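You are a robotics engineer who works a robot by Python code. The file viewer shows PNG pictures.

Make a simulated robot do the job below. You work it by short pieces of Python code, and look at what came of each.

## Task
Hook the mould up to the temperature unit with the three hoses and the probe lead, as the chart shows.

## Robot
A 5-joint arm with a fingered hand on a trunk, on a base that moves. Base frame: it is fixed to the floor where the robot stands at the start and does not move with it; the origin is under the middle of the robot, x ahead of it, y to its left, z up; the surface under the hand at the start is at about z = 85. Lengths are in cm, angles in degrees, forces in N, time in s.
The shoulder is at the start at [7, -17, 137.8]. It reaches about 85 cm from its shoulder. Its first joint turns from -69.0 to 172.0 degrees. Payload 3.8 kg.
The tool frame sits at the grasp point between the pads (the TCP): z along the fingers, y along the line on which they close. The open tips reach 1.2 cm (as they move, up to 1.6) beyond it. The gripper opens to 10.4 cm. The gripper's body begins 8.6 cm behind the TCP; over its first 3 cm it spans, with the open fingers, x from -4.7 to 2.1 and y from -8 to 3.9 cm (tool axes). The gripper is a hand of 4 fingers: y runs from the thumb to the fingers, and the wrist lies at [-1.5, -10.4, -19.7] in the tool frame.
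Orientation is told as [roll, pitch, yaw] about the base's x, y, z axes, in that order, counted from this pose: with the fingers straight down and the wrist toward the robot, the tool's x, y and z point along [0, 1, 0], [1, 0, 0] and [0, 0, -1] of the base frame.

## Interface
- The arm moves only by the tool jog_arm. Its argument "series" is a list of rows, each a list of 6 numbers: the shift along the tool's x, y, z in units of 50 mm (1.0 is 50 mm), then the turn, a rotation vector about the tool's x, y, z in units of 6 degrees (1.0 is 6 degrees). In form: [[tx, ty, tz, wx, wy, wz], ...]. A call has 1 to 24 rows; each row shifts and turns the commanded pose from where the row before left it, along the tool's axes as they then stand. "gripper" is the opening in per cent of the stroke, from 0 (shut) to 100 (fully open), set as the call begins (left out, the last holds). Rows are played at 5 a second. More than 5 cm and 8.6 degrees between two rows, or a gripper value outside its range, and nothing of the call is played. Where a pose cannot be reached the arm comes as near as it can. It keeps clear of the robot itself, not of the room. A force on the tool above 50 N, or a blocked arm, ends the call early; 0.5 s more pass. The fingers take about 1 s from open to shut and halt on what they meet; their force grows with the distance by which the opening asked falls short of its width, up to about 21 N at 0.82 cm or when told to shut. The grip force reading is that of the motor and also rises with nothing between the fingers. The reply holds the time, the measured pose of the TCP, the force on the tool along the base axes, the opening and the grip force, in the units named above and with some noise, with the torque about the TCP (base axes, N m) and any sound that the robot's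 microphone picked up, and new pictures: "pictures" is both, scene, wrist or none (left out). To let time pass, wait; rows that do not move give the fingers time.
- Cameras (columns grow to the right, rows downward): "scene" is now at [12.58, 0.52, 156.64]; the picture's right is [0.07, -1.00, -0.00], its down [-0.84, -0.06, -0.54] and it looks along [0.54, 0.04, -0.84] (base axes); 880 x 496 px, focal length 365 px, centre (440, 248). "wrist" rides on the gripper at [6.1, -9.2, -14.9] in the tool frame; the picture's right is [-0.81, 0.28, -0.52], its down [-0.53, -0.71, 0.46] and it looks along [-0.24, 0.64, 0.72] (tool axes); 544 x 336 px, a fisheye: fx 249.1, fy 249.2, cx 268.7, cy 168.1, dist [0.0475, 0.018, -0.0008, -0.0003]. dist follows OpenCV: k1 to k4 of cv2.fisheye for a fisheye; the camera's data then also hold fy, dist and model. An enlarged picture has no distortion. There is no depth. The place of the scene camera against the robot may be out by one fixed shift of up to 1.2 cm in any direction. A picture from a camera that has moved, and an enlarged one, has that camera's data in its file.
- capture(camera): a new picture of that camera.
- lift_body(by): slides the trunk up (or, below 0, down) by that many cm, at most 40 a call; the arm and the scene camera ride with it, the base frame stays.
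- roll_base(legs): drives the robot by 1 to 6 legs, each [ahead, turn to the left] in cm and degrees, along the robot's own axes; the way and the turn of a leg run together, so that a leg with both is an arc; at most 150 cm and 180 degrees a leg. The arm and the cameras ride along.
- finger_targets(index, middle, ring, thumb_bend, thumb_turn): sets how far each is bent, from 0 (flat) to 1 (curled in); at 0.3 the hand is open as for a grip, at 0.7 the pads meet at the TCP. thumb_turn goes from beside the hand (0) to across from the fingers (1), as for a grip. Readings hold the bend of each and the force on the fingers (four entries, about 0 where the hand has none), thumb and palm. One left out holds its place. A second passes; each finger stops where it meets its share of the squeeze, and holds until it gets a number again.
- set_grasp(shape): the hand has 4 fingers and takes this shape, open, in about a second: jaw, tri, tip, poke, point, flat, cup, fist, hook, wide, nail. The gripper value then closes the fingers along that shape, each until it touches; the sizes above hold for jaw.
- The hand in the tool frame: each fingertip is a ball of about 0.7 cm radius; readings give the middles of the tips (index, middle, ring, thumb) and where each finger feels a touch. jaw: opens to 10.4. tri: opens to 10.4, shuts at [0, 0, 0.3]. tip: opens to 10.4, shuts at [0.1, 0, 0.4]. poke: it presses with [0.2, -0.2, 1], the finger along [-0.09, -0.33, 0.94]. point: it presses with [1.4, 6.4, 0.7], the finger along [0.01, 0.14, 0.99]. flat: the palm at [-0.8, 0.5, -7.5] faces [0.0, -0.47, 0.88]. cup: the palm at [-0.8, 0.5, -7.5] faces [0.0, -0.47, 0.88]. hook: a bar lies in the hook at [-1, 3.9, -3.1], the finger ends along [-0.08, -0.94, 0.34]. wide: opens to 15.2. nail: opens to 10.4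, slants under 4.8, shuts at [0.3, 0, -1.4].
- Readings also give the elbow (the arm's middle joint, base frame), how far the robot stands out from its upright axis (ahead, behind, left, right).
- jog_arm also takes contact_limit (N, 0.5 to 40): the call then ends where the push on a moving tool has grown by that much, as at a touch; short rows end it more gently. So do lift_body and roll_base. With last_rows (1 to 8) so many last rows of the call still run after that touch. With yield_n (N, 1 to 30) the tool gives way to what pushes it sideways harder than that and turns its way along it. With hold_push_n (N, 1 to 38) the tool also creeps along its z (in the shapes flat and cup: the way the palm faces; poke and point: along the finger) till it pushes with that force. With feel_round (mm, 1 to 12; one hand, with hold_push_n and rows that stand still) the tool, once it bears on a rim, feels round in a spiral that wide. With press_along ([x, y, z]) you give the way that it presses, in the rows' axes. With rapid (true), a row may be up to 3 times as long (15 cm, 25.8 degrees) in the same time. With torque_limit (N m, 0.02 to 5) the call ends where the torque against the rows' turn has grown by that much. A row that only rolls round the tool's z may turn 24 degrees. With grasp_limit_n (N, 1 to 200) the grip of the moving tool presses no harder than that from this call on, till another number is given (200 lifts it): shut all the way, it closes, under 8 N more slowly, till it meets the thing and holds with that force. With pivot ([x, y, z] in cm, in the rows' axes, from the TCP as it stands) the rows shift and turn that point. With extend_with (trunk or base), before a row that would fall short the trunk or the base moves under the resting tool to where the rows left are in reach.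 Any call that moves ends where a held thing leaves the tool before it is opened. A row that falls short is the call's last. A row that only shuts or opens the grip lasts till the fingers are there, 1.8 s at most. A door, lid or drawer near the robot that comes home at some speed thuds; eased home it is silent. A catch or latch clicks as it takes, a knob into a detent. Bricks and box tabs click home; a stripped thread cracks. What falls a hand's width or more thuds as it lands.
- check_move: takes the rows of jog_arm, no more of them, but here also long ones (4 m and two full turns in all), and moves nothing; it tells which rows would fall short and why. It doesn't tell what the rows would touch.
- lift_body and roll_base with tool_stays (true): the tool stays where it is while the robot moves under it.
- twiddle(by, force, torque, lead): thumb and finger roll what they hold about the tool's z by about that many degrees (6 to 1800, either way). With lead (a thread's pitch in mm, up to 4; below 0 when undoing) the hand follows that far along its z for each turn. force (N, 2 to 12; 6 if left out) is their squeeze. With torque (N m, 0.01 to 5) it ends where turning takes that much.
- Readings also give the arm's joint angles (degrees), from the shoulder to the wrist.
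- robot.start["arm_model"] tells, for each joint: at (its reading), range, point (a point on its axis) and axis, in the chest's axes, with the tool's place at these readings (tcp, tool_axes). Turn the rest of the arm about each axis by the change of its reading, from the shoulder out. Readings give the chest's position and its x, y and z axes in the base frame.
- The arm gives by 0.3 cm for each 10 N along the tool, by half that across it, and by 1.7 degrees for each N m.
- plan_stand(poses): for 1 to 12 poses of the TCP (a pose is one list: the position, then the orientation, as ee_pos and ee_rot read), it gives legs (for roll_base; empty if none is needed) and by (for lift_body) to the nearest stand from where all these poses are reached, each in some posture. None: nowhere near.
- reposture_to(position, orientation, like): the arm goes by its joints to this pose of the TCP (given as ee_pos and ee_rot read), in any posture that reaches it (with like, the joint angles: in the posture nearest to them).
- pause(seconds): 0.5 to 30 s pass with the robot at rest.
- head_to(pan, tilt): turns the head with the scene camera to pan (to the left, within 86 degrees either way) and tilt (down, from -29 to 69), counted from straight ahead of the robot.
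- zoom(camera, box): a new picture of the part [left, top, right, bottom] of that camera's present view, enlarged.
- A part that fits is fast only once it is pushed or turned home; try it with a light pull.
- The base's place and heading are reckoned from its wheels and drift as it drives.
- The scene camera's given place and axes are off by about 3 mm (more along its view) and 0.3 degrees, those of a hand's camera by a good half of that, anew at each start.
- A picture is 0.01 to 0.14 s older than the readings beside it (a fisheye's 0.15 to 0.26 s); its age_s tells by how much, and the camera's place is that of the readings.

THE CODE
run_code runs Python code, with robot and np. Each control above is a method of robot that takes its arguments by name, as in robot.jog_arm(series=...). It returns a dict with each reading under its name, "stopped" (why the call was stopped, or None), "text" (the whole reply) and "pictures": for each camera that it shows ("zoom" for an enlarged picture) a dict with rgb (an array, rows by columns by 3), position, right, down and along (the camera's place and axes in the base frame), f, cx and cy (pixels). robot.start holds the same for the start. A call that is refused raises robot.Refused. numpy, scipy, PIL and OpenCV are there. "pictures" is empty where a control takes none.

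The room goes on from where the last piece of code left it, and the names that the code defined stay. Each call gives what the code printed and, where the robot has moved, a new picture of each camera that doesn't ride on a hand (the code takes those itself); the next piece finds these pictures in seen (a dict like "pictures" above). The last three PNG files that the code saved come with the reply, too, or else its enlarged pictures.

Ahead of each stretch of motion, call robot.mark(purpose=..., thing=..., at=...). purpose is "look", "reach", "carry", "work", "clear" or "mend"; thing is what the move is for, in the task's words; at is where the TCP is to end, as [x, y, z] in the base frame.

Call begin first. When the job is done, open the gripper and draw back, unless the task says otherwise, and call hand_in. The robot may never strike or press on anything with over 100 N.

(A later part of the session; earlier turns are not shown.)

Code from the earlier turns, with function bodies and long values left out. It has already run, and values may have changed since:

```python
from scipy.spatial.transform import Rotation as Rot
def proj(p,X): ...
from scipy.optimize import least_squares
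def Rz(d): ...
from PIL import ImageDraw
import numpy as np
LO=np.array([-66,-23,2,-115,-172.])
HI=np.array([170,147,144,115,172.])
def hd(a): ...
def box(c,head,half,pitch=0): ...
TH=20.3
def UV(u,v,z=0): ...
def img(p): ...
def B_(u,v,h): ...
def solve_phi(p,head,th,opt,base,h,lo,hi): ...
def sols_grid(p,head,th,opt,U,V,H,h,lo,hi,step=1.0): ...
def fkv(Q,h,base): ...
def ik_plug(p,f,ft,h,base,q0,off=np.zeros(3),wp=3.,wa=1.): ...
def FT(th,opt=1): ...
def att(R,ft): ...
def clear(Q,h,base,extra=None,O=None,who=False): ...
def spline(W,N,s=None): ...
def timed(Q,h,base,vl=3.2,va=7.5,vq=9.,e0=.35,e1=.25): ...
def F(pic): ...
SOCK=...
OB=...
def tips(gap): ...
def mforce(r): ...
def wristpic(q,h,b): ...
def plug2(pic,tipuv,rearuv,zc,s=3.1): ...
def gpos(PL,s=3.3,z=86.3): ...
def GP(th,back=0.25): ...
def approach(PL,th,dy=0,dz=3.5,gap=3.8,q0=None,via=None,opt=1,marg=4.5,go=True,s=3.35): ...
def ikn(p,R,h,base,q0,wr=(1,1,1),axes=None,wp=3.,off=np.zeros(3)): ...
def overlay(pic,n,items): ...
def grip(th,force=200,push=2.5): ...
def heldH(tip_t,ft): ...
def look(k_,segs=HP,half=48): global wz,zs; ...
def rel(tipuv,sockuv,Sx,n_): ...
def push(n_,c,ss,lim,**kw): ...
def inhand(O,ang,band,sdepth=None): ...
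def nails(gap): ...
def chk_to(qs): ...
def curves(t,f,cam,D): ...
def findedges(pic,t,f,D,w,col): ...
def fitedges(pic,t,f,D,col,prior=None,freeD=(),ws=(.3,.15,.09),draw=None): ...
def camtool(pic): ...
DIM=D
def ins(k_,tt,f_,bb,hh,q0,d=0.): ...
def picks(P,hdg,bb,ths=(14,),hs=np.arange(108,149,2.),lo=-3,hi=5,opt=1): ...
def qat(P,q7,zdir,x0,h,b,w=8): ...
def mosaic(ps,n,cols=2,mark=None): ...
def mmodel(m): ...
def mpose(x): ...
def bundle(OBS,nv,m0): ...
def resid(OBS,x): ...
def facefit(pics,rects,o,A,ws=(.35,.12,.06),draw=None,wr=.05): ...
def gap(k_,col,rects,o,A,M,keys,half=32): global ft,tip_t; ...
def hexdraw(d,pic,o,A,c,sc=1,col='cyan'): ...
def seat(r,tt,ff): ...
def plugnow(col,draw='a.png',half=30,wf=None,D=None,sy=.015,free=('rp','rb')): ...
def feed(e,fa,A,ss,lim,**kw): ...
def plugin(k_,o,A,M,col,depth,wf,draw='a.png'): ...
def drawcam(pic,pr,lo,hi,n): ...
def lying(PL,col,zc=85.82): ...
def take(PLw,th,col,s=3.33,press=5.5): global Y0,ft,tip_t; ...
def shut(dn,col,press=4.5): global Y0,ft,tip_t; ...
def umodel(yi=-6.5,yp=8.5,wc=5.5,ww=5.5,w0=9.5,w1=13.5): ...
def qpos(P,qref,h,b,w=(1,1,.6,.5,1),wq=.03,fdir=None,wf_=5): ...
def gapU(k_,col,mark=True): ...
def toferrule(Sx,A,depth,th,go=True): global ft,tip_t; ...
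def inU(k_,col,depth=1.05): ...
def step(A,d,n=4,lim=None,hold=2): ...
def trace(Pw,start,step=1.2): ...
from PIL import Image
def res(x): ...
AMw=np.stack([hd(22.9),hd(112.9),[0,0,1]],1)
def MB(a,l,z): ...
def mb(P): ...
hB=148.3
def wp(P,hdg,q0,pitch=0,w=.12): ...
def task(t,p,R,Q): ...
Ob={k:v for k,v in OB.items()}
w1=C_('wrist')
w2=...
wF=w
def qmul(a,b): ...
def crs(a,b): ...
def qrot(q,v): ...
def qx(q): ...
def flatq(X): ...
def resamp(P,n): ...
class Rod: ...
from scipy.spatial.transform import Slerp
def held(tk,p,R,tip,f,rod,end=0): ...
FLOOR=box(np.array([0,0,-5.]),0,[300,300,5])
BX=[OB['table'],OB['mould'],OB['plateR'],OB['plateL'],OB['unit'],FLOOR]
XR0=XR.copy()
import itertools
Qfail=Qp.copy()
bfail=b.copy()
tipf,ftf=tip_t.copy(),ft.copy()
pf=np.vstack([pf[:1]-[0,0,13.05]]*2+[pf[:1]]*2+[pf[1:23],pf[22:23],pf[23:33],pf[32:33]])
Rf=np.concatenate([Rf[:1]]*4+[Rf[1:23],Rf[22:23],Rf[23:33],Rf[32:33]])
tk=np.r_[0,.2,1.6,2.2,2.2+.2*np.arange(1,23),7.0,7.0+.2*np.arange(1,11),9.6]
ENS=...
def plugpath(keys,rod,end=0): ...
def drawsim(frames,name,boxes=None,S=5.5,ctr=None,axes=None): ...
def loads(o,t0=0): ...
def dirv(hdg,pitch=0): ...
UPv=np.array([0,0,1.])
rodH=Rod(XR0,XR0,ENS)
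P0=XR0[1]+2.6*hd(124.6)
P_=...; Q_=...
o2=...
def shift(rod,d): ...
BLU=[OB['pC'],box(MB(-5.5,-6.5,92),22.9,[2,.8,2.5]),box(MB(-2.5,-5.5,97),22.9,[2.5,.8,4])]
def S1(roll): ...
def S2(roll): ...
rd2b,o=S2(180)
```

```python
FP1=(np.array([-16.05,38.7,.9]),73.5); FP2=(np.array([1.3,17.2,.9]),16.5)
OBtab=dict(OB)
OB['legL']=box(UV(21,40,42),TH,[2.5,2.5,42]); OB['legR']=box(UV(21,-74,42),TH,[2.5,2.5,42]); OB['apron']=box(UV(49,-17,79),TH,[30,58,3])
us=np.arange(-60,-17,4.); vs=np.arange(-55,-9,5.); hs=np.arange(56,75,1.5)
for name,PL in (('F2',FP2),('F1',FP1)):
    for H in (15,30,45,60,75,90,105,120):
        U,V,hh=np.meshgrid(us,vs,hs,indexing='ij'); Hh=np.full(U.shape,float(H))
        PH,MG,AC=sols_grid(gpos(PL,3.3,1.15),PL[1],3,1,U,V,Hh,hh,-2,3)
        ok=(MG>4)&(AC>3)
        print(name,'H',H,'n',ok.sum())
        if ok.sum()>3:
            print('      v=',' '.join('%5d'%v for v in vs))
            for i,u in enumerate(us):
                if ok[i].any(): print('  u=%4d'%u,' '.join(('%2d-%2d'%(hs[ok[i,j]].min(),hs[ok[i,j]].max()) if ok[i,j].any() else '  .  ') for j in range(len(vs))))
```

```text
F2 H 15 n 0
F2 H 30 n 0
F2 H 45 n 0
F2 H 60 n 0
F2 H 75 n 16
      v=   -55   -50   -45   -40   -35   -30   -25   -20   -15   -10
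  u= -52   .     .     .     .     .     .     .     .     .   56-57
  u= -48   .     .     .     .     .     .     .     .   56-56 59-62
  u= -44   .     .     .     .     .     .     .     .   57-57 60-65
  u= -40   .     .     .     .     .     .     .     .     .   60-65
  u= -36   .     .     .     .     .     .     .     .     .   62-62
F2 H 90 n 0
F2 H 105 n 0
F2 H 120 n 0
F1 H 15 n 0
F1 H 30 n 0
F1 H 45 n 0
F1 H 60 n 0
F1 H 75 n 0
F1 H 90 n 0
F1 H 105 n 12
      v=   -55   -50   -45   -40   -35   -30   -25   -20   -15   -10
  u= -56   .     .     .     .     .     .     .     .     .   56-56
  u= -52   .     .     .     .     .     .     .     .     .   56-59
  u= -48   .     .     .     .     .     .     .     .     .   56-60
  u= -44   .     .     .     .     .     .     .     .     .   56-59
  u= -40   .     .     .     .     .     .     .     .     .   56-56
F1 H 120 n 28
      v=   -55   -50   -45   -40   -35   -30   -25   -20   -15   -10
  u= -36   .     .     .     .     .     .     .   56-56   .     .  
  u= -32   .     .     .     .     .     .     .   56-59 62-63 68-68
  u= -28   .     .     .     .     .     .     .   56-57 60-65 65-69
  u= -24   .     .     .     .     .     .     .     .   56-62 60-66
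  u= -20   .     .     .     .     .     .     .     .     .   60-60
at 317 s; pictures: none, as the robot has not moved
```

```python
HOSEF=np.array([[7.2,16.4],[2.1,16.5],[-6.8,16.8],[-17.1,16.4],[-23.8,19.3],[-23.4,22.1],[-13.3,29.4],[-5.1,38.2],[-1.6,42.1]])
us=np.arange(-80,-17,5.); vs=np.arange(-40,71,6.); hs=np.arange(56,75,1.5)
for name,PL in (('F2',FP2),('F1',FP1)):
    for H in (-45,-30,-15,0,15,30,45,60,75,90,105):
        U,V,hh=np.meshgrid(us,vs,hs,indexing='ij'); Hh=np.full(U.shape,float(H))
        PH,MG,AC=sols_grid(gpos(PL,3.3,1.15),PL[1],3,1,U,V,Hh,hh,-2,3)
        dh=np.hypot(U[...,None]-HOSEF[:,0],V[...,None]-HOSEF[:,1]).min(-1)
        ok=(MG>4)&(AC>3)&(dh>32)
        print(name,'H',H,'n',ok.sum(),[(int(us[i]),int(vs[j]),int(hs[ok[i,j]].min()),int(hs[ok[i,j]].max())) for i,j in zip(*np.nonzero(ok.any(-1)))][:30])
```

```text
F2 H -45 n 0 []
F2 H -30 n 0 []
F2 H -15 n 0 []
F2 H 0 n 11 [(-35, 68, 56, 57), (-30, 68, 56, 60), (-25, 68, 57, 63)]
F2 H 15 n 49 [(-50, 62, 56, 57), (-50, 68, 56, 57), (-45, 56, 56, 57), (-45, 62, 57, 62), (-45, 68, 60, 63), (-40, 56, 56, 60), (-40, 62, 60, 65), (-40, 68, 63, 66), (-35, 56, 56, 62), (-35, 62, 62, 66), (-35, 68, 66, 69), (-30, 62, 62, 68), (-30, 68, 66, 71), (-25, 68, 66, 71)]
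F2 H 30 n 43 [(-60, 50, 56, 56), (-60, 56, 56, 56), (-55, 44, 56, 59), (-55, 50, 57, 62), (-55, 56, 60, 62), (-50, 44, 56, 62), (-50, 50, 62, 66), (-50, 56, 65, 66), (-45, 50, 63, 68), (-45, 56, 68, 69), (-40, 50, 65, 69), (-40, 56, 69, 72), (-35, 56, 69, 72), (-35, 62, 72, 72), (-30, 62, 71, 74), (-25, 68, 72, 72)]
F2 H 45 n 13 [(-65, 32, 56, 56), (-65, 38, 56, 56), (-60, 26, 56, 57), (-60, 32, 59, 62), (-60, 38, 62, 62), (-55, 32, 62, 66), (-55, 38, 66, 66)]
F2 H 60 n 9 [(-60, 8, 56, 57), (-60, 14, 60, 62), (-55, 8, 56, 62)]
F2 H 75 n 10 [(-50, -10, 57, 60), (-45, -10, 60, 63), (-40, -10, 60, 65)]
F2 H 90 n 0 []
F2 H 105 n 0 []
F1 H -45 n 9 [(-25, 68, 59, 71)]
F1 H -30 n 0 []
F1 H -15 n 0 []
F1 H 0 n 0 []
F1 H 15 n 9 [(-65, 68, 56, 57), (-60, 68, 56, 59), (-55, 68, 56, 59), (-50, 68, 56, 56)]
F1 H 30 n 43 [(-75, 62, 56, 59), (-70, 62, 56, 62), (-70, 68, 62, 63), (-65, 62, 56, 62), (-65, 68, 62, 68), (-60, 62, 56, 60), (-60, 68, 60, 68), (-55, 62, 56, 59), (-55, 68, 57, 65), (-50, 68, 56, 60)]
F1 H 45 n 71 [(-80, 50, 56, 57), (-75, 50, 56, 60), (-75, 56, 62, 63), (-70, 50, 56, 62), (-70, 56, 62, 66), (-70, 62, 65, 66), (-65, 50, 56, 60), (-65, 56, 60, 66), (-65, 62, 63, 69), (-65, 68, 68, 68), (-60, 50, 56, 57), (-60, 56, 57, 63), (-60, 62, 60, 68), (-60, 68, 63, 71), (-55, 56, 56, 59), (-55, 62, 56, 63), (-55, 68, 56, 66), (-50, 62, 56, 56)]
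F1 H 60 n 91 [(-80, 38, 57, 57), (-75, 32, 56, 57), (-75, 38, 59, 63), (-75, 44, 63, 65), (-70, 32, 56, 57), (-70, 38, 59, 63), (-70, 44, 63, 68), (-70, 50, 66, 68), (-65, 32, 56, 56), (-65, 38, 57, 62), (-65, 44, 62, 66), (-65, 50, 65, 69), (-65, 56, 66, 71), (-65, 62, 68, 69), (-60, 38, 56, 59), (-60, 44, 59, 63), (-60, 50, 60, 66), (-60, 56, 62, 69), (-60, 62, 62, 71), (-60, 68, 59, 71), (-55, 44, 56, 59), (-55, 50, 57, 62), (-55, 56, 57, 63), (-55, 62, 59, 62), (-50, 50, 56, 56), (-50, 56, 56, 56)]
F1 H 75 n 100 [(-75, 20, 56, 59), (-75, 26, 62, 62), (-70, 20, 57, 62), (-70, 26, 62, 66), (-70, 32, 66, 68), (-65, 20, 56, 60), (-65, 26, 62, 66), (-65, 32, 65, 69), (-65, 38, 68, 72), (-65, 44, 69, 72), (-65, 50, 71, 71), (-65, 56, 69, 69), (-60, 20, 56, 59), (-60, 26, 59, 63), (-60, 32, 62, 68), (-60, 38, 65, 69), (-60, 44, 66, 71), (-60, 50, 66, 72), (-60, 56, 65, 72), (-60, 62, 62, 71), (-60, 68, 62, 68), (-55, 32, 59, 63), (-55, 38, 60, 65), (-55, 44, 62, 66), (-55, 50, 60, 66), (-55, 56, 62, 62), (-50, 44, 56, 60)]
F1 H 90 n 65 [(-70, 8, 59, 59), (-65, 2, 56, 57), (-65, 8, 60, 63), (-65, 14, 66, 66), (-65, 68, 60, 60), (-60, 2, 56, 59), (-60, 8, 60, 65), (-60, 14, 65, 69), (-60, 20, 69, 72), (-60, 26, 71, 74), (-60, 32, 72, 74), (-60, 38, 72, 74), (-60, 44, 72, 74), (-60, 50, 69, 72), (-60, 56, 63, 71), (-55, 2, 56, 57), (-55, 8, 57, 63), (-55, 32, 69, 72), (-55, 38, 68, 72), (-55, 44, 66, 71), (-55, 50, 63, 68), (-50, 44, 60, 63)]
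F1 H 105 n 22 [(-65, 62, 60, 60), (-60, 56, 65, 68), (-55, -10, 56, 56), (-55, 44, 71, 74), (-55, 50, 66, 68), (-50, -10, 56, 60), (-50, -4, 63, 65), (-50, 44, 65, 66), (-45, -10, 56, 59), (-40, -10, 56, 56)]
at 317 s; pictures: none, as the robot has not moved
```

```python
bB=bfail.copy(); tipn,ftn=np.array([3.2,-.2,.5]),np.array([np.cos(np.radians(4.5)),-.04,np.sin(np.radians(4.5))]); ftn/=np.linalg.norm(ftn)
OBn={k:v for k,v in Ob.items()}
def wq(P,f,q0,h_,b_,w=.12,reg=.01):
    def g(x):
        p,R,_=fkv(x,h_,b_); return np.r_[p-P,w*57.3*(R@ftn-f),reg*(x-q0),.5*max(x[2]-134,0)]
    return least_squares(g,np.clip(q0,LO+5.1,HI-5.1),bounds=(LO+5,HI-5)).x
keys=[(MB(-12,-5,98),dirv(26,0)),(MB(-10,-17,100),dirv(35,10)),(MB(-2,-27,106),dirv(60,30)),(MB(10,-31,120),dirv(90,60)),(MB(22,-32,135),UPv),(MB(32,-32,148),UPv),(MB(24,-32,153),UPv)]
qq=Qfail[30]; KQ=[]
for P,f in keys:
    qq=wq(P,f,qq,hB,bB,w=.04); KQ.append(qq); p,R,k=fkv(qq,hB,bB); print(qq.round(0),mb(p).round(1),att(R,ftn),'W',mb(k['W']).round(0),'El',mb(k['El']).round(0),clear(qq,hB,bB,heldH(tipn,ftn),O=OBn,who=True))
```

```text
[ -45.    6.  135. -110.  164.] [-11.9  -5.   97.4] [23.7 -5.1 16.7] W [-13.  -1. 119.] El [-22. -28. 122.] {'blue1': (3.3, (19,))}
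[ -58.   17.  136. -110.  167.] [ -9.8 -17.2  99.1] [28.6 -3.1  2.2] W [-12.  -8. 119.] El [-17. -34. 129.] {}
[ -61.   32.  125. -110.  167.] [ -0.4 -25.   99.4] [ 39.5   0.  -14.1] W [ -7. -11. 116.] El [ -9. -35. 132.] {'mould': (5.1, (10,)), 'plateR': (3.0, (9,))}
[ -61.   53.  107. -110.  167.] [ 17.3 -30.6 104.3] [ 52.6   5.2 -37.7] W [  4. -15. 113.] El [  2. -32. 136.] {'plateR': (4.7, (0,))}
[ -61.   71.   62. -110.  167.] [ 38.4 -41.4 127.2] [ 57.   14.4 -80.9] W [ 27. -25. 117.] El [ 10. -26. 140.] {}
[   2.   89.   22. -110.  167.] [ 40.7 -40.7 147.8] [ -9.1  71.4 -31.8] W [ 44. -19. 148.] El [ 16. -16. 148.] {}
[ -25.   90.    7. -110.  167.] [ 34.  -44.4 156.9] [ 48.7  64.8 -53.2] W [ 43. -26. 147.] El [ 16. -16. 147.] {}
at 317 s; pictures: none, as the robot has not moved
```

```python
rng=np.random.default_rng(0)
def allq(P,f,h_,b_,n=40,w=.15):
    out=[]
    for i in range(n):
        x=wq(P,f,rng.uniform(LO+6,HI-6),h_,b_,w=w,reg=1e-4); p,R,k=fkv(x,h_,b_); e=np.linalg.norm(p-P); a=np.degrees(np.arccos(np.clip((R@ftn)@f,-1,1)))
        if e<4 and a<40 and not any(np.abs(x-o[0]).max()<8 for o in out): out.append((x,e,a))
    return out
for P,f in keys:
    print(mb(P).round(0))
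    for x,e,a in allq(P,f,hB,bB):
        p,R,k=fkv(x,hB,bB); print('    ',x.round(0),round(e,1),round(a),'z',R[:,2].round(1),'W',mb(k['W']).round(0),'El',mb(k['El']).round(0),round(float(clear(x,hB,bB,heldH(tipn,ftn),O=OBn)),1))
```

```text
[-12.  -5.  98.]
     [ -45.    6.  135. -110.  163.] 0.6 5 z [-0.1  0.3 -1. ] W [-13.  -1. 119.] El [-21. -28. 122.] 3.3
     [ -61.    7.  135.  -71. -167.] 1.6 27 z [ 0.1  0.7 -0.8] W [-15.  -8. 119.] El [-23. -34. 129.] 3.0
     [-61.   8.  85.  44. 167.] 0.4 21 z [-0.3  0.9  0.2] W [-19. -26. 102.] El [-23. -34. 129.] 2.6
     [ -27.    3.   25.  110. -167.] 0.4 20 z [0.1 0.6 0.8] W [-21. -23.  89.] El [-20. -19. 117.] 3.2
     [ -44.    4.  135. -110. -167.] 0.8 31 z [ 0.2  0.3 -0.9] W [-13.  -0. 119.] El [-22. -27. 122.] 3.8
[-10. -17. 100.]
     [ -58.   17.  136. -110.  167.] 1.0 14 z [ 0.  0. -1.] W [-12.  -8. 119.] El [-17. -34. 129.] 7.9
     [ -61.   16.   61.   78. -167.] 0.9 22 z [-0.2  0.9  0.4] W [-15. -39. 102.] El [-18. -35. 130.] 7.5
     [-61.  18.  61.  75. 167.] 0.3 18 z [-0.4  0.8  0.3] W [-13. -39. 102.] El [-17. -35. 130.] 8.0
     [ -61.   16.  136. -104. -167.] 1.4 28 z [ 0.2  0.2 -1. ] W [-13.  -9. 119.] El [-18. -35. 130.] 7.5
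[ -2. -27. 106.]
     [-61.  33.  38.  99. 159.] 0.5 16 z [-0.7  0.7  0.2] W [  1. -49. 109.] El [ -8. -35. 132.] 8.9
     [ -61.   31.   39.  102. -167.] 1.1 38 z [-0.4  0.8  0.4] W [ -1. -49. 108.] El [ -9. -35. 132.] 8.6
[ 10. -31. 120.]
[ 22. -32. 135.]
[ 32. -32. 148.]
[ 24. -32. 153.]
at 317 s; pictures: none, as the robot has not moved
```

```python
def wz(P,q0,h_,b_,zz=0.,w=8,reg=.03):
    def g(x):
        p,R,_=fkv(x,h_,b_); return np.r_[p-P,w*(R[2,2]-zz),reg*(x-q0),.5*max(x[2]-134,0),.3*max(30-x[2],0)]
    return least_squares(g,np.clip(q0,LO+5.1,HI-5.1),bounds=(LO+5,HI-5)).x
qq=Qfail[30]; KQ=[qq]
for P,zz in [(MB(-10,-17,100),-.98),(MB(-1,-25,103),-.9),(MB(11,-29,111),-.7),(MB(22,-32,126),-.35),(MB(30,-33,142),-.1),(MB(27,-33,153),0)]:
    qq=wz(P,qq,hB,bB,zz); KQ.append(qq); p,R,k=fkv(qq,hB,bB); print(qq.round(0),mb(p).round(1),att(R,ftn),'z',R[:,2].round(2),'W',mb(k['W']).round(0),'El',mb(k['El']).round(0),clear(qq,hB,bB,heldH(tipn,ftn),O=OBn,who=True))
def hang(p,R,chir,X0=None,par=None,T=3.5):
    """the hose hanging from the hand; chir +1: the other leg lay on the fingers' side"""
    X0=XR0 if X0 is None else X0; X=X0.copy(); d0=(X[0]-X[1])/5.8; a0=np.degrees(np.arctan2(d0[1],d0[0])); X=(X-X[1])@Rz(-a0).T; X[:,2]=0; X[:,1]*=chir
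    Rg=np.diag([1.,-1,-1])@Rot.from_euler('y',4.5,degrees=True).as_matrix(); Rg=Rot.align_vectors([[1,0,0]],[Rg@ftn])[0].as_matrix()@Rg
    ya=max(range(0,360,10),key=lambda a:np.trace((Rz(a)@Rg).T@R)); Rg=Rz(ya)@Rg; X=X@Rz(ya).T+p+Rg@(tipn-5.8*ftn)
    rd=Rod(X,X,ENS if par is None else par); tk=np.linspace(0,1.5,20); Rs=Slerp([0,1.5],Rot.from_matrix([Rg,R]))(tk).as_matrix(); P_,Q_=held(tk,np.repeat(p[None],20,0),Rs,tipn,ftn,rd)
    for k in range(int(T/.25)): rd.go(.25,lambda t:P_(t+rd.t),lambda t:Q_(t+rd.t),boxes=[FLOOR]); rd.v*=.3
    rd.t=0; rd.v*=0; return rd
def simrows(rd,Q,h_,b_,boxes,dtr=.2,extra=2.,end=0,fixed=None,tip=None,f=None):
    p,R,_=fkv(Q,h_,b_); tk=np.arange(len(Q))*dtr; rd=rd.copy(); rd.t=0; P_,Q_=held(tk,p,R,tipn if tip is None else tip,ftn if f is None else f,rd,end); o=rd.go(tk[-1]+extra,P_,Q_,boxes=boxes,end=end,fixed=fixed)
    M=np.array([x[3]@R[min(int(round(x[0]/dtr)),len(R)-1)] for x in o[1:]]); print('  pitch moment min/max',M[...,1].min(0).round(1),M[...,1].max(0).round(1),'last',M[-1,:,1].round(1),'yaw max',np.abs(M[...,2]).max(0).round(1))
    X=o[-1][1]; j0,j1=(-1,-2) if end==0 else (0,1); print('  free plug',[(tuple(int(round(v)) for v in mb(x[j1])),int(np.degrees(np.arctan2(*(x[j0]-x[j1])[1::-1])))) for x in X]); return rd,o
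Qd=np.vstack([spline(KQ[::-1],22)[:-1],Qfail[30:]]); Qd=timed(Qd,hB,bB,vl=2.8,va=7,vq=9); print(len(Qd))
p,R,_=fkv(Qd[0],hB,bB)
for chir,n in ((1,'a.png'),(-1,'b.png')):
    rh=hang(p,R,chir); rd,o=simrows(rh,Qd,hB,bB,BX+BLU); drawsim([o[10],o[22],o[30],o[-1]],n,ctr=(12,-18,95),S=5)
```

```text
[ -58.   17.  136. -110.  167.] [ -9.9 -17.2  99.1] [28.5 -3.2  2.2] z [ 0.    0.04 -1.  ] W [-12.  -8. 119.] El [-17. -34. 129.] {}
[ -61.   33.  127. -110.  167.] [ -0.2 -23.9  99.7] [ 40.4   0.5 -12.6] z [ 0.21 -0.11 -0.97] W [ -7. -11. 116.] El [ -8. -35. 132.] {'mould': (4.4, (10,)), 'plateR': (2.9, (9,))}
[ -61.   50.  113. -110.  167.] [ 14.2 -28.1 103.1] [ 52.1   4.8 -31.3] z [ 0.5  -0.2  -0.84] W [  2. -13. 114.] El [  1. -32. 135.] {'plateR': (4.4, (9,))}
[ -61.   66.   83. -110.  167.] [ 32.6 -35.9 115.5] [ 58.1   9.8 -64.4] z [ 0.85 -0.36 -0.39] W [ 18. -19. 114.] El [  8. -27. 139.] {'plateR': (5.6, (0,))}
[   6.   84.   20. -110.  167.] [ 39.5 -40.9 140.5] [-17.5  64.7 -27.8] z [ 0.58 -0.76 -0.28] W [ 44. -19. 143.] El [ 16. -16. 145.] {}
[ -15.   92.   15. -110.  167.] [ 37.5 -42.6 154.9] [ 36.3  71.1 -61.4] z [ 0.53 -0.84  0.11] W [ 44. -22. 148.] El [ 16. -16. 149.] {}
54
  pitch moment min/max [ 0.  -0.9 -0.1 -0.7 -0.3 -0. ] [2.8 2.7 6.9 2.8 7.7 2.8] last [2.5 1.4 3.2 1.4 3.  2.2] yaw max [1.9 3.1 4.5 2.9 5.1 1.5]
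  free plug [((-7, 9, 42), 58), ((-5, -27, 86), -26), ((-13, -14, 40), -79), ((-5, -26, 86), -25), ((-11, 16, 48), 135), ((-9, 6, 39), 103)]
  pitch moment min/max [-0.1 -0.5 -0.1 -0.7 -0.4 -0. ] [ 5.2  3.6 12.1  3.3 10.   2.4] last [2.4 0.6 3.2 1.  3.3 1.9] yaw max [1.7 3.4 7.5 3.2 4.8 1.3]
  free plug [((-12, -9, 41), -84), ((5, -27, 86), -10), ((-12, -6, 39), -74), ((-3, -23, 86), -11), ((-11, -7, 41), -128), ((-15, -2, 39), -144)]
at 317 s; pictures: a.png, b.png
```

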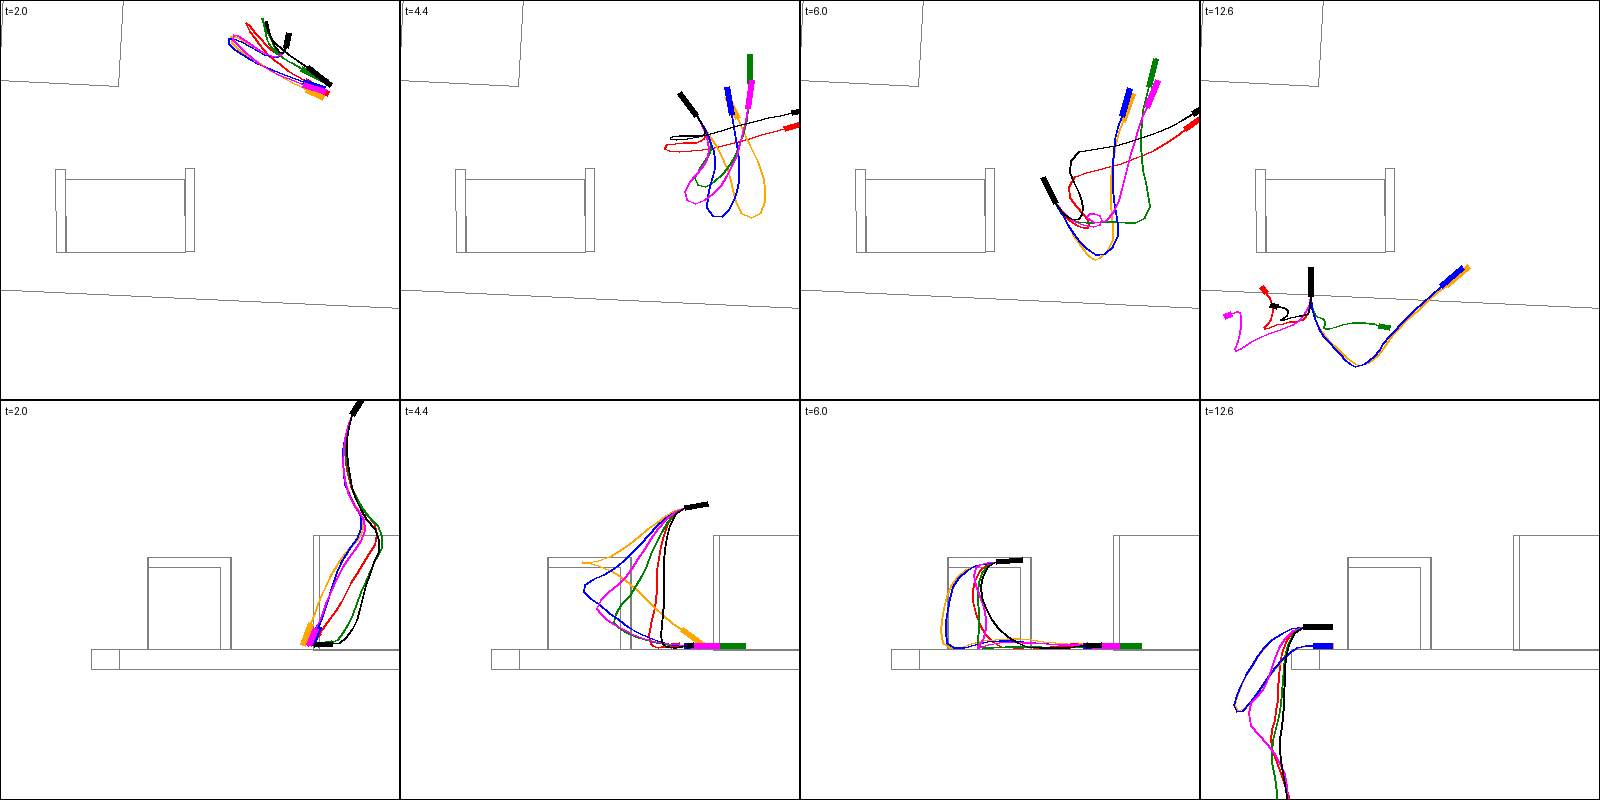

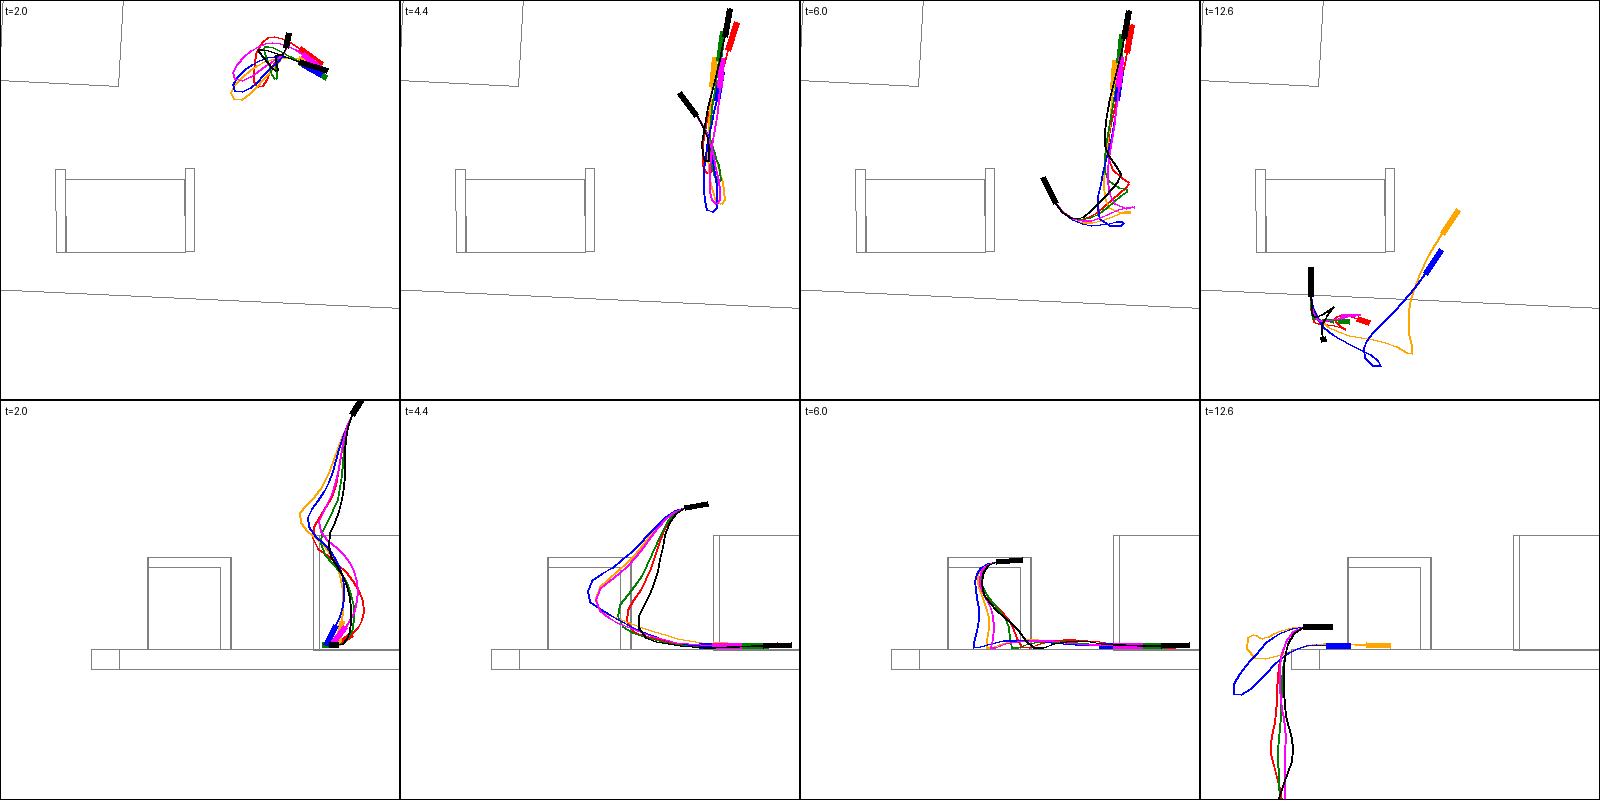

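```python
rod=Rod(XR0,XR0,ENS); P_,Q_=held(tk if False else np.r_[0,.2,1.6,2.2,2.2+.2*np.arange(1,23),7.0,7.0+.2*np.arange(1,11),9.6],pf,Rf,tipf,ftf,rod); o=rod.go(11,P_,Q_,boxes=BX[:3]+[FLOOR],rec=.1)
tkf=np.r_[0,.2,1.6,2.2,2.2+.2*np.arange(1,23),7.0,7.0+.2*np.arange(1,11),9.6]
for x in o[10::6]: print(round(x[0],1),(x[3]@Rf[np.abs(tkf-x[0]).argmin()])[:,1].round(1),'free z',x[1][:,-2,2].round(0))
ims=[]
for pic in (w1,w2):
    im=img(pic).resize((544*8,336*8),Image.BICUBIC); d=ImageDraw.Draw(im); p,R=camtool(pic); P=F(pic)
    for X,_,_ in curves(p+R@tipf,R@ftf,P['position'],DIM): u,v=proj(P,X)[0]*8; d.ellipse([u-1.5,v-1.5,u+1.5,v+1.5],fill='cyan')
    ims.append(im.crop((210*8,180*8,300*8,245*8)))
M=Image.new('RGB',(1440,520)); M.paste(ims[0],(0,0)); M.paste(ims[1],(720,0)); M.save('a.png')
```

```text
1.0 [0.9 1.4 0.9 1.4 1.2 0.7] free z [86. 86. 86. 86. 86. 86.]
1.6 [1.2 2.  1.2 2.  1.6 1. ] free z [86. 86. 86. 86. 86. 86.]
2.2 [1.2 2.  1.2 1.9 1.6 0.9] free z [86. 86. 86. 86. 86. 86.]
2.8 [1.  1.5 1.  1.5 1.2 0.8] free z [86. 86. 86. 86. 86. 86.]
3.4 [0.9 1.4 1.  1.7 1.2 0.8] free z [86. 86. 86. 86. 86. 86.]
4.0 [1.6 2.9 1.4 2.8 2.  1.1] free z [86. 86. 86. 86. 86. 86.]
4.6 [1.6 3.2 1.5 3.  2.1 1.2] free z [86. 86. 86. 86. 86. 86.]
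5.2 [1.6 3.1 1.5 2.9 2.  1.1] free z [86. 86. 86. 86. 86. 86.]
5.8 [1.6 3.  1.5 2.8 2.  1.1] free z [86. 86. 86. 86. 86. 86.]
6.4 [1.6 2.9 1.5 2.7 2.  1.1] free z [86. 86. 86. 86. 86. 86.]
7.0 [1.4 2.6 1.4 2.5 1.9 1. ] free z [86. 86. 86. 86. 86. 86.]
7.6 [1.5 2.5 1.5 2.4 1.9 1.1] free z [86. 86. 86. 86. 86. 86.]
8.2 [1.7 2.  1.7 2.  1.9 1.6] free z [86. 86. 86. 86. 86. 81.]
8.8 [2.  1.5 1.2 1.4 1.4 2.5] free z [53. 86. 86. 86. 86. 51.]
9.4 [2.2 1.3 2.6 1.3 3.  1.8] free z [48. 86. 54. 86. 52. 50.]
10.0 [2.7 1.3 2.2 1.4 4.5 1.9] free z [47. 86. 58. 86. 50. 47.]
10.6 [2.5 1.4 1.4 1.4 2.1 1.7] free z [46. 86. 54. 86. 56. 46.]
at 317 s; pictures: a.png
```

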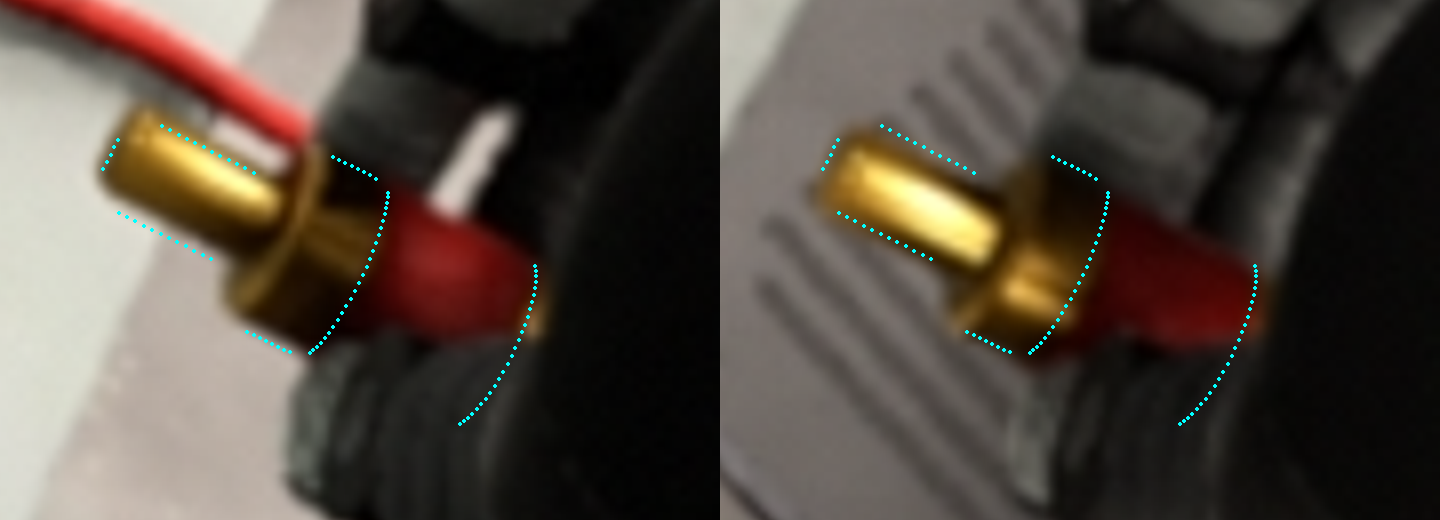

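```python
def airpick(Ppin,f,stands,hs,O=None,n=6,gap_=3.3,q0s=None):
    out=[]
    for st in stands:
        bb=B_(*st)
        for hh in hs:
            sols=[]
            for i in range(n):
                x=ik_plug(Ppin,f,FT(4),hh,bb,rng.uniform(LO+6,HI-6) if q0s is None else q0s[i%len(q0s)],off=np.array([0,0,.2])); p,R,_=fkv(x,hh,bb)
                if np.linalg.norm(p+R@[0,0,.2]-Ppin)<.1 and (R@FT(4))@f>.9995 and not any(np.abs(x-y).max()<5 for y in sols):
                    sols.append(x); out.append((round(float(clear(x,hh,bb,tips(gap_),O=O)),1),st,hh,x.round(0),R[:,2].round(1),round(float(min((x-LO).min(),(HI-x).min())))))
    return sorted(out,key=lambda t:-t[0])
for l_,pit in ((-8,-58),(-12,-58),(-4,-50)):
    f=dirv(23,pit); Pp=MB(23.5,l_,85.5-5.8*f[2])+2.6*f
    res=airpick(Pp,f,[(u,v,H) for u in (-10,-20) for v in (-40,-27) for H in (10,30,50,70)],(128.,148.),O={k:v for k,v in OB.items() if not k.startswith('blue')},n=5)
    print(l_,pit,len(res)); [print('   ',x) for x in res[:6]]
```

```text
-8 -58 10
    (-1.1, (-10, -27, 70), 128.0, array([-42.,  58.,  42.,  92., -78.]), array([-0.1,  1. ,  0.1]), 23)
    (-2.5, (-20, -40, 70), 128.0, array([-12.,  50.,  33.,  77., -71.]), array([0.3, 0.9, 0.3]), 31)
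    (-4.1, (-10, -27, 50), 128.0, array([-25.,  46.,  65.,  66., -78.]), array([0.4, 0.8, 0.4]), 41)
    (-5.5, (-20, -40, 50), 128.0, array([  5.,  28.,  49.,  54., -84.]), array([0.7, 0.5, 0.5]), 47)
    (-6.6, (-10, -40, 50), 128.0, array([-13.,  28.,  74.,  46., -87.]), array([0.6, 0.7, 0.4]), 51)
    (-6.7, (-20, -27, 50), 128.0, array([ -3.,  40.,  40.,  71., -74.]), array([0.6, 0.7, 0.4]), 38)
-12 -58 13
    (-1.1, (-10, -40, 70), 128.0, array([-40.,  61.,  56.,  76., -75.]), array([-0.1,  1. ,  0.1]), 26)
    (-1.5, (-10, -27, 70), 128.0, array([-39.,  55.,  31., 100., -79.]), array([-0. ,  1. ,  0.1]), 15)
    (-2.6, (-20, -40, 70), 128.0, array([-11.,  50.,  24.,  86., -71.]), array([0.3, 0.9, 0.3]), 22)
    (-3.6, (-10, -27, 50), 128.0, array([-26.,  49.,  59.,  74., -76.]), array([0.4, 0.9, 0.3]), 40)
    (-5.9, (-20, -40, 50), 128.0, array([  2.,  32.,  48.,  58., -80.]), array([0.7, 0.6, 0.4]), 46)
    (-6.1, (-10, -40, 50), 128.0, array([-17.,  34.,  73.,  50., -83.]), array([0.6, 0.7, 0.4]), 49)
-4 -50 9
    (-1.6, (-10, -27, 70), 128.0, array([-44.,  62.,  51.,  81., -85.]), array([-0.2,  1. ,  0.1]), 22)
    (-2.3, (-10, -40, 70), 128.0, array([-32.,  56.,  66.,  60., -82.]), array([0. , 1. , 0.2]), 34)
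    (-5.2, (-20, -40, 70), 128.0, array([ -5.,  45.,  30.,  75., -81.]), array([0.3, 0.8, 0.4]), 28)
    (-6.0, (-10, -27, 50), 128.0, array([-18.,  37.,  63.,  64., -88.]), array([0.5, 0.7, 0.5]), 48)
    (-6.5, (-10, -40, 30), 128.0, array([  30.,   -6.,    9.,   84., -111.]), array([0.8, 0.1, 0.6]), 7)
    (-6.5, (-10, -27, 30), 128.0, array([   5.,    6.,   50.,   67., -100.]), array([0.8, 0.1, 0.6]), 29)
at 317 s; pictures: none, as the robot has not moved
```

```python
qB,_,_=ins('B',tipn,ftn,bB,hB,Qfail[-1],d=1.6); pB,RB,_=fkv(qB,hB,bB)
HANG={}
for chir in (1,-1):
    rh=hang(pB,RB,chir,T=5); HANG[chir]=rh; X=rh.x.transpose(1,2,0); print(chir,[(mb(x[-2]).round(0),((x[-1]-x[-2])/5.8@AMw).round(1)) for x in X])
def fixedof(rd,e_=0): return (e_,rd.x[:,0,1 if e_==0 else -2].copy(),rd.q[:,0,0 if e_==0 else -1].copy())
SI=SOCK['IN'][0]; nI=hd(19.75); STRAP=OB['strap']
res={}
for chir in (1,-1):
  for roll in (-120,0,120):
    rd=HANG[chir].copy(); rd.t=0; fx=fixedof(rd)
    for j in range(1,6): rd.x[:,j]=rd.x[:,4]; rd.q[:,j]=rd.q[:,4]
    rd.x[:,0]=rd.x[:,4]; rd.q[:,0]=rd.q[:,4]
    x=rd.x[:,4].T; f=(x[-1]-x[-2])/5.8; P0=x[-2]+2.6*f
    k=[(0,P0,f,0),(1.5,MB(-22,-2,70),dirv(23,-75),roll*.3),(3,MB(-20,0,105),dirv(23,-30),roll*.6),(4.2,MB(0,2,126),dirv(23,20),roll),(5.4,MB(20,2,115),dirv(23,5),roll),(6.4,SI-6.2*nI+[0,0,5],dirv(20),roll),(7,SI-4.2*nI,dirv(20),roll),(8,SI-4.2*nI,dirv(20),roll),(9,SI-1.6*nI,dirv(20),roll)]
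    P_,Q_=plugpath(k,rd,end=1); o=rd.go(9.6,P_,Q_,boxes=BX+[STRAP],end=1,fixed=fx); res[chir,roll]=o
    Ms=np.array([x[3]@AMw for x in o]); Fs=np.array([np.linalg.norm(x[2],axis=1) for x in o])
    print(chir,roll,'pitch at -1',Ms[39,:,1].round(1),'T',Fs[39].round(1),'| home',Ms[-1,:,1].round(1),'T',Fs[-1].round(1),'| max on the way',np.linalg.norm(Ms[1:35],axis=2).max(0).round(1))
o=res[1,0]; drawsim([o[10],o[20],o[28],o[-1]],'a.png',ctr=(8,-3,95),S=5); o=res[-1,0]; drawsim([o[10],o[20],o[28],o[-1]],'b.png',ctr=(8,-3,95),S=5)
```

```text
1 [(array([-9., -2., 40.]), array([-0.,  0., -1.])), (array([-11.,  -3.,  43.]), array([ 0., -0., -1.])), (array([-8., -1., 38.]), array([-0.,  0., -1.])), (array([-11.,  -1.,  41.]), array([-0.,  0., -1.])), (array([-10.,  -2.,  40.]), array([-0.,  0., -1.])), (array([-8., -2., 39.]), array([-0.,  0., -1.]))]
-1 [(array([-10.,   2.,  40.]), array([-0., -0., -1.])), (array([-12.,   3.,  42.]), array([-0.,  0., -1.])), (array([-9.,  1., 38.]), array([ 0., -0., -1.])), (array([-11.,   2.,  41.]), array([-0., -0., -1.])), (array([-11.,   2.,  40.]), array([-0., -0., -1.])), (array([-9.,  2., 39.]), array([-0., -0., -1.]))]
1 -120 pitch at -1 [1.3 3.1 1.  3.2 1.7 0.7] T [0.2 0.3 0.1 0.3 0.2 0.1] | home [1.4 3.3 0.8 2.5 1.8 0.6] T [0.2 0.5 0.1 0.2 0.2 0.1] | max on the way [2.6 5.5 2.2 5.1 3.3 1.8]
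1 0 pitch at -1 [1.6 4.2 1.7 4.2 2.7 0.7] T [0.2 0.5 0.2 0.5 0.3 0.1] | home [1.5 3.6 1.4 3.7 2.1 0.8] T [0.3 0.6 0.2 0.6 0.3 0.1] | max on the way [2.6 7.4 2.3 6.1 4.2 1.8]
1 120 pitch at -1 [1.6 3.1 1.7 3.3 2.1 1. ] T [0.2 0.3 0.2 0.3 0.2 0.1] | home [1.5 5.6 1.5 2.8 1.9 0.9] T [0.3 1.3 0.3 0.4 0.2 0.2] | max on the way [2.6 5.  2.5 5.1 3.6 3.4]
-1 -120 pitch at -1 [1.5 3.2 1.3 3.3 2.2 0.9] T [0.2 0.3 0.1 0.3 0.2 0.1] | home [1.5 5.7 1.5 3.  2.  0.9] T [0.3 1.3 0.3 0.4 0.2 0.1] | max on the way [2.5 5.9 2.5 5.  3.2 3. ]
-1 0 pitch at -1 [2.  4.3 2.  4.5 3.  1.1] T [0.3 0.5 0.2 0.5 0.4 0.1] | home [1.9 4.2 1.9 4.1 2.8 1.3] T [0.4 0.7 0.4 0.6 0.5 0.3] | max on the way [2.6 6.4 2.4 5.9 4.1 1.8]
-1 120 pitch at -1 [1.6 2.9 1.7 3.2 2.2 1.1] T [0.2 0.3 0.2 0.3 0.2 0.2] | home [2.5 3.6 2.6 3.6 1.9 1.3] T [0.7 0.6 0.7 0.5 0.3 0.4] | max on the way [3.4 6.7 2.6 5.  3.6 1.8]
at 317 s; pictures: a.png, b.png
```

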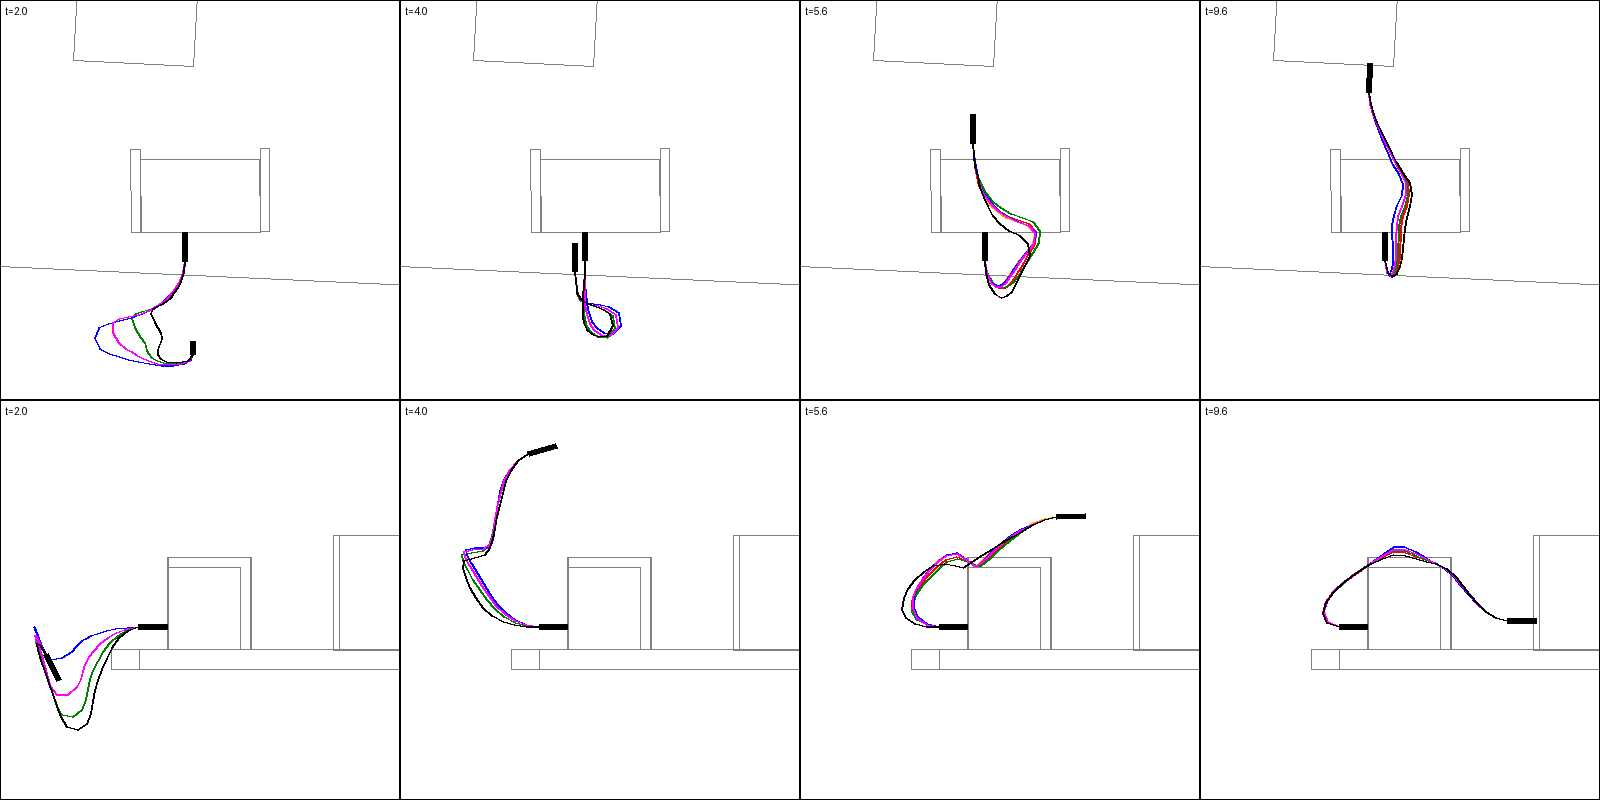

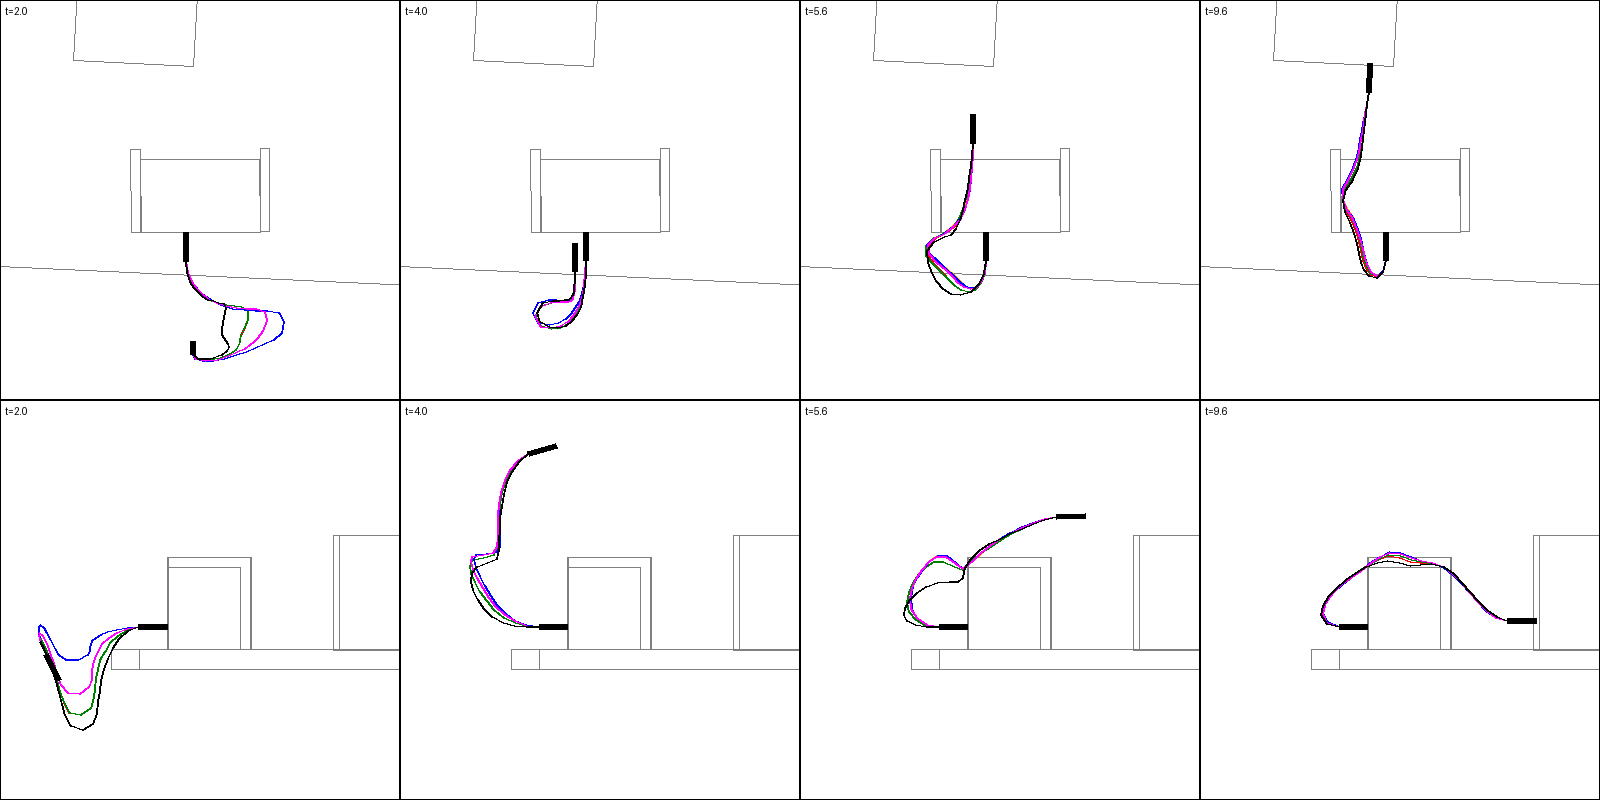

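```python
for st in [(-26,-20,120),(-30,-17,120),(-30,-20,120),(-26,-18,125),(-26,-22,125),(-22,-22,130),(-24,-24,130),(-34,-15,115),(-36,-16,115),(-22,-26,135)]:
    bb=B_(*st); out=[]
    for hh in np.arange(55.5,72,.5):
        for s_ in solve_phi(gpos(FP1,3.3,1.15),FP1[1],3.5,1,bb,hh,-.6,.6):
            if s_['marg']>2: out.append((hh,round(s_['phi'],1),s_['q'].round(0),round(float(clear(s_['q'],hh,bb)),1)))
    print(st,round(float(np.hypot(*(HOSEF-st[:2]).T).min()),1),out[:1],out[-1:] if len(out)>1 else '')
def floorcirc(pic,cs,name,sc=2,r=33):
    im=img(pic).resize((pic['rgb'].shape[1]*sc,pic['rgb'].shape[0]*sc),Image.BICUBIC); d=ImageDraw.Draw(im); P=F(pic)
    for (u,v),col in cs:
        X=np.array([UV(u+r*np.cos(a),v+r*np.sin(a),0) for a in np.linspace(0,6.283,90)]); ok=(X-P['position'])@P['along']>1
        for x,y in proj(P,X[ok])*sc: d.ellipse([x-2,y-2,x+2,y+2],fill=col)
    im.save(name)
floorcirc(wF,[((-10.5,-27.2),'yellow'),((-28,-20),'cyan'),((-32,-48),'magenta')],'a.png'); floorcirc(w1,[((-10.5,-27.2),'yellow'),((-28,-20),'cyan'),((-32,-48),'magenta')],'b.png')
```

```text
(-26, -20, 120) 37.5 [] 
(-30, -17, 120) 35.8 [(np.float64(60.0), np.float64(-0.3), array([ 23.,  28.,  40., -94., 140.]), 17.5)] [(np.float64(60.5), np.float64(0.2), array([ 23.,  28.,  38., -92., 140.]), 17.4)]
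(-30, -20, 120) 38.6 [(np.float64(55.5), np.float64(-0.1), array([ 26.,  31.,  43., -99., 137.]), 17.5)] [(np.float64(56.0), np.float64(0.2), array([ 27.,  30.,  42., -98., 137.]), 17.4)]
(-26, -18, 125) 35.5 [(np.float64(62.5), np.float64(-0.1), array([ 28.,  28.,  25., -85., 143.]), 17.5)] 
(-26, -22, 125) 39.4 [(np.float64(56.5), np.float64(-0.4), array([ 31.,  31.,  32., -95., 139.]), 17.5)] [(np.float64(57.0), np.float64(0.0), array([ 31.,  31.,  30., -93., 139.]), 17.5)]
(-22, -22, 130) 38.7 [] 
(-24, -24, 130) 41.0 [] 
(-34, -15, 115) 35.7 [(np.float64(57.5), np.float64(-0.3), array([  19.,   29.,   52., -100.,  136.]), 17.5)] [(np.float64(58.5), np.float64(0.3), array([ 19.,  29.,  50., -97., 136.]), 17.4)]
(-36, -16, 115) 37.3 [(np.float64(57.5), np.float64(-0.3), array([ 21.,  31.,  46., -96., 134.]), 17.5)] [(np.float64(58.0), np.float64(0.1), array([ 22.,  30.,  45., -95., 134.]), 17.5)]
(-22, -26, 135) 42.7 []
at 317 s; pictures: a.png, b.png
```

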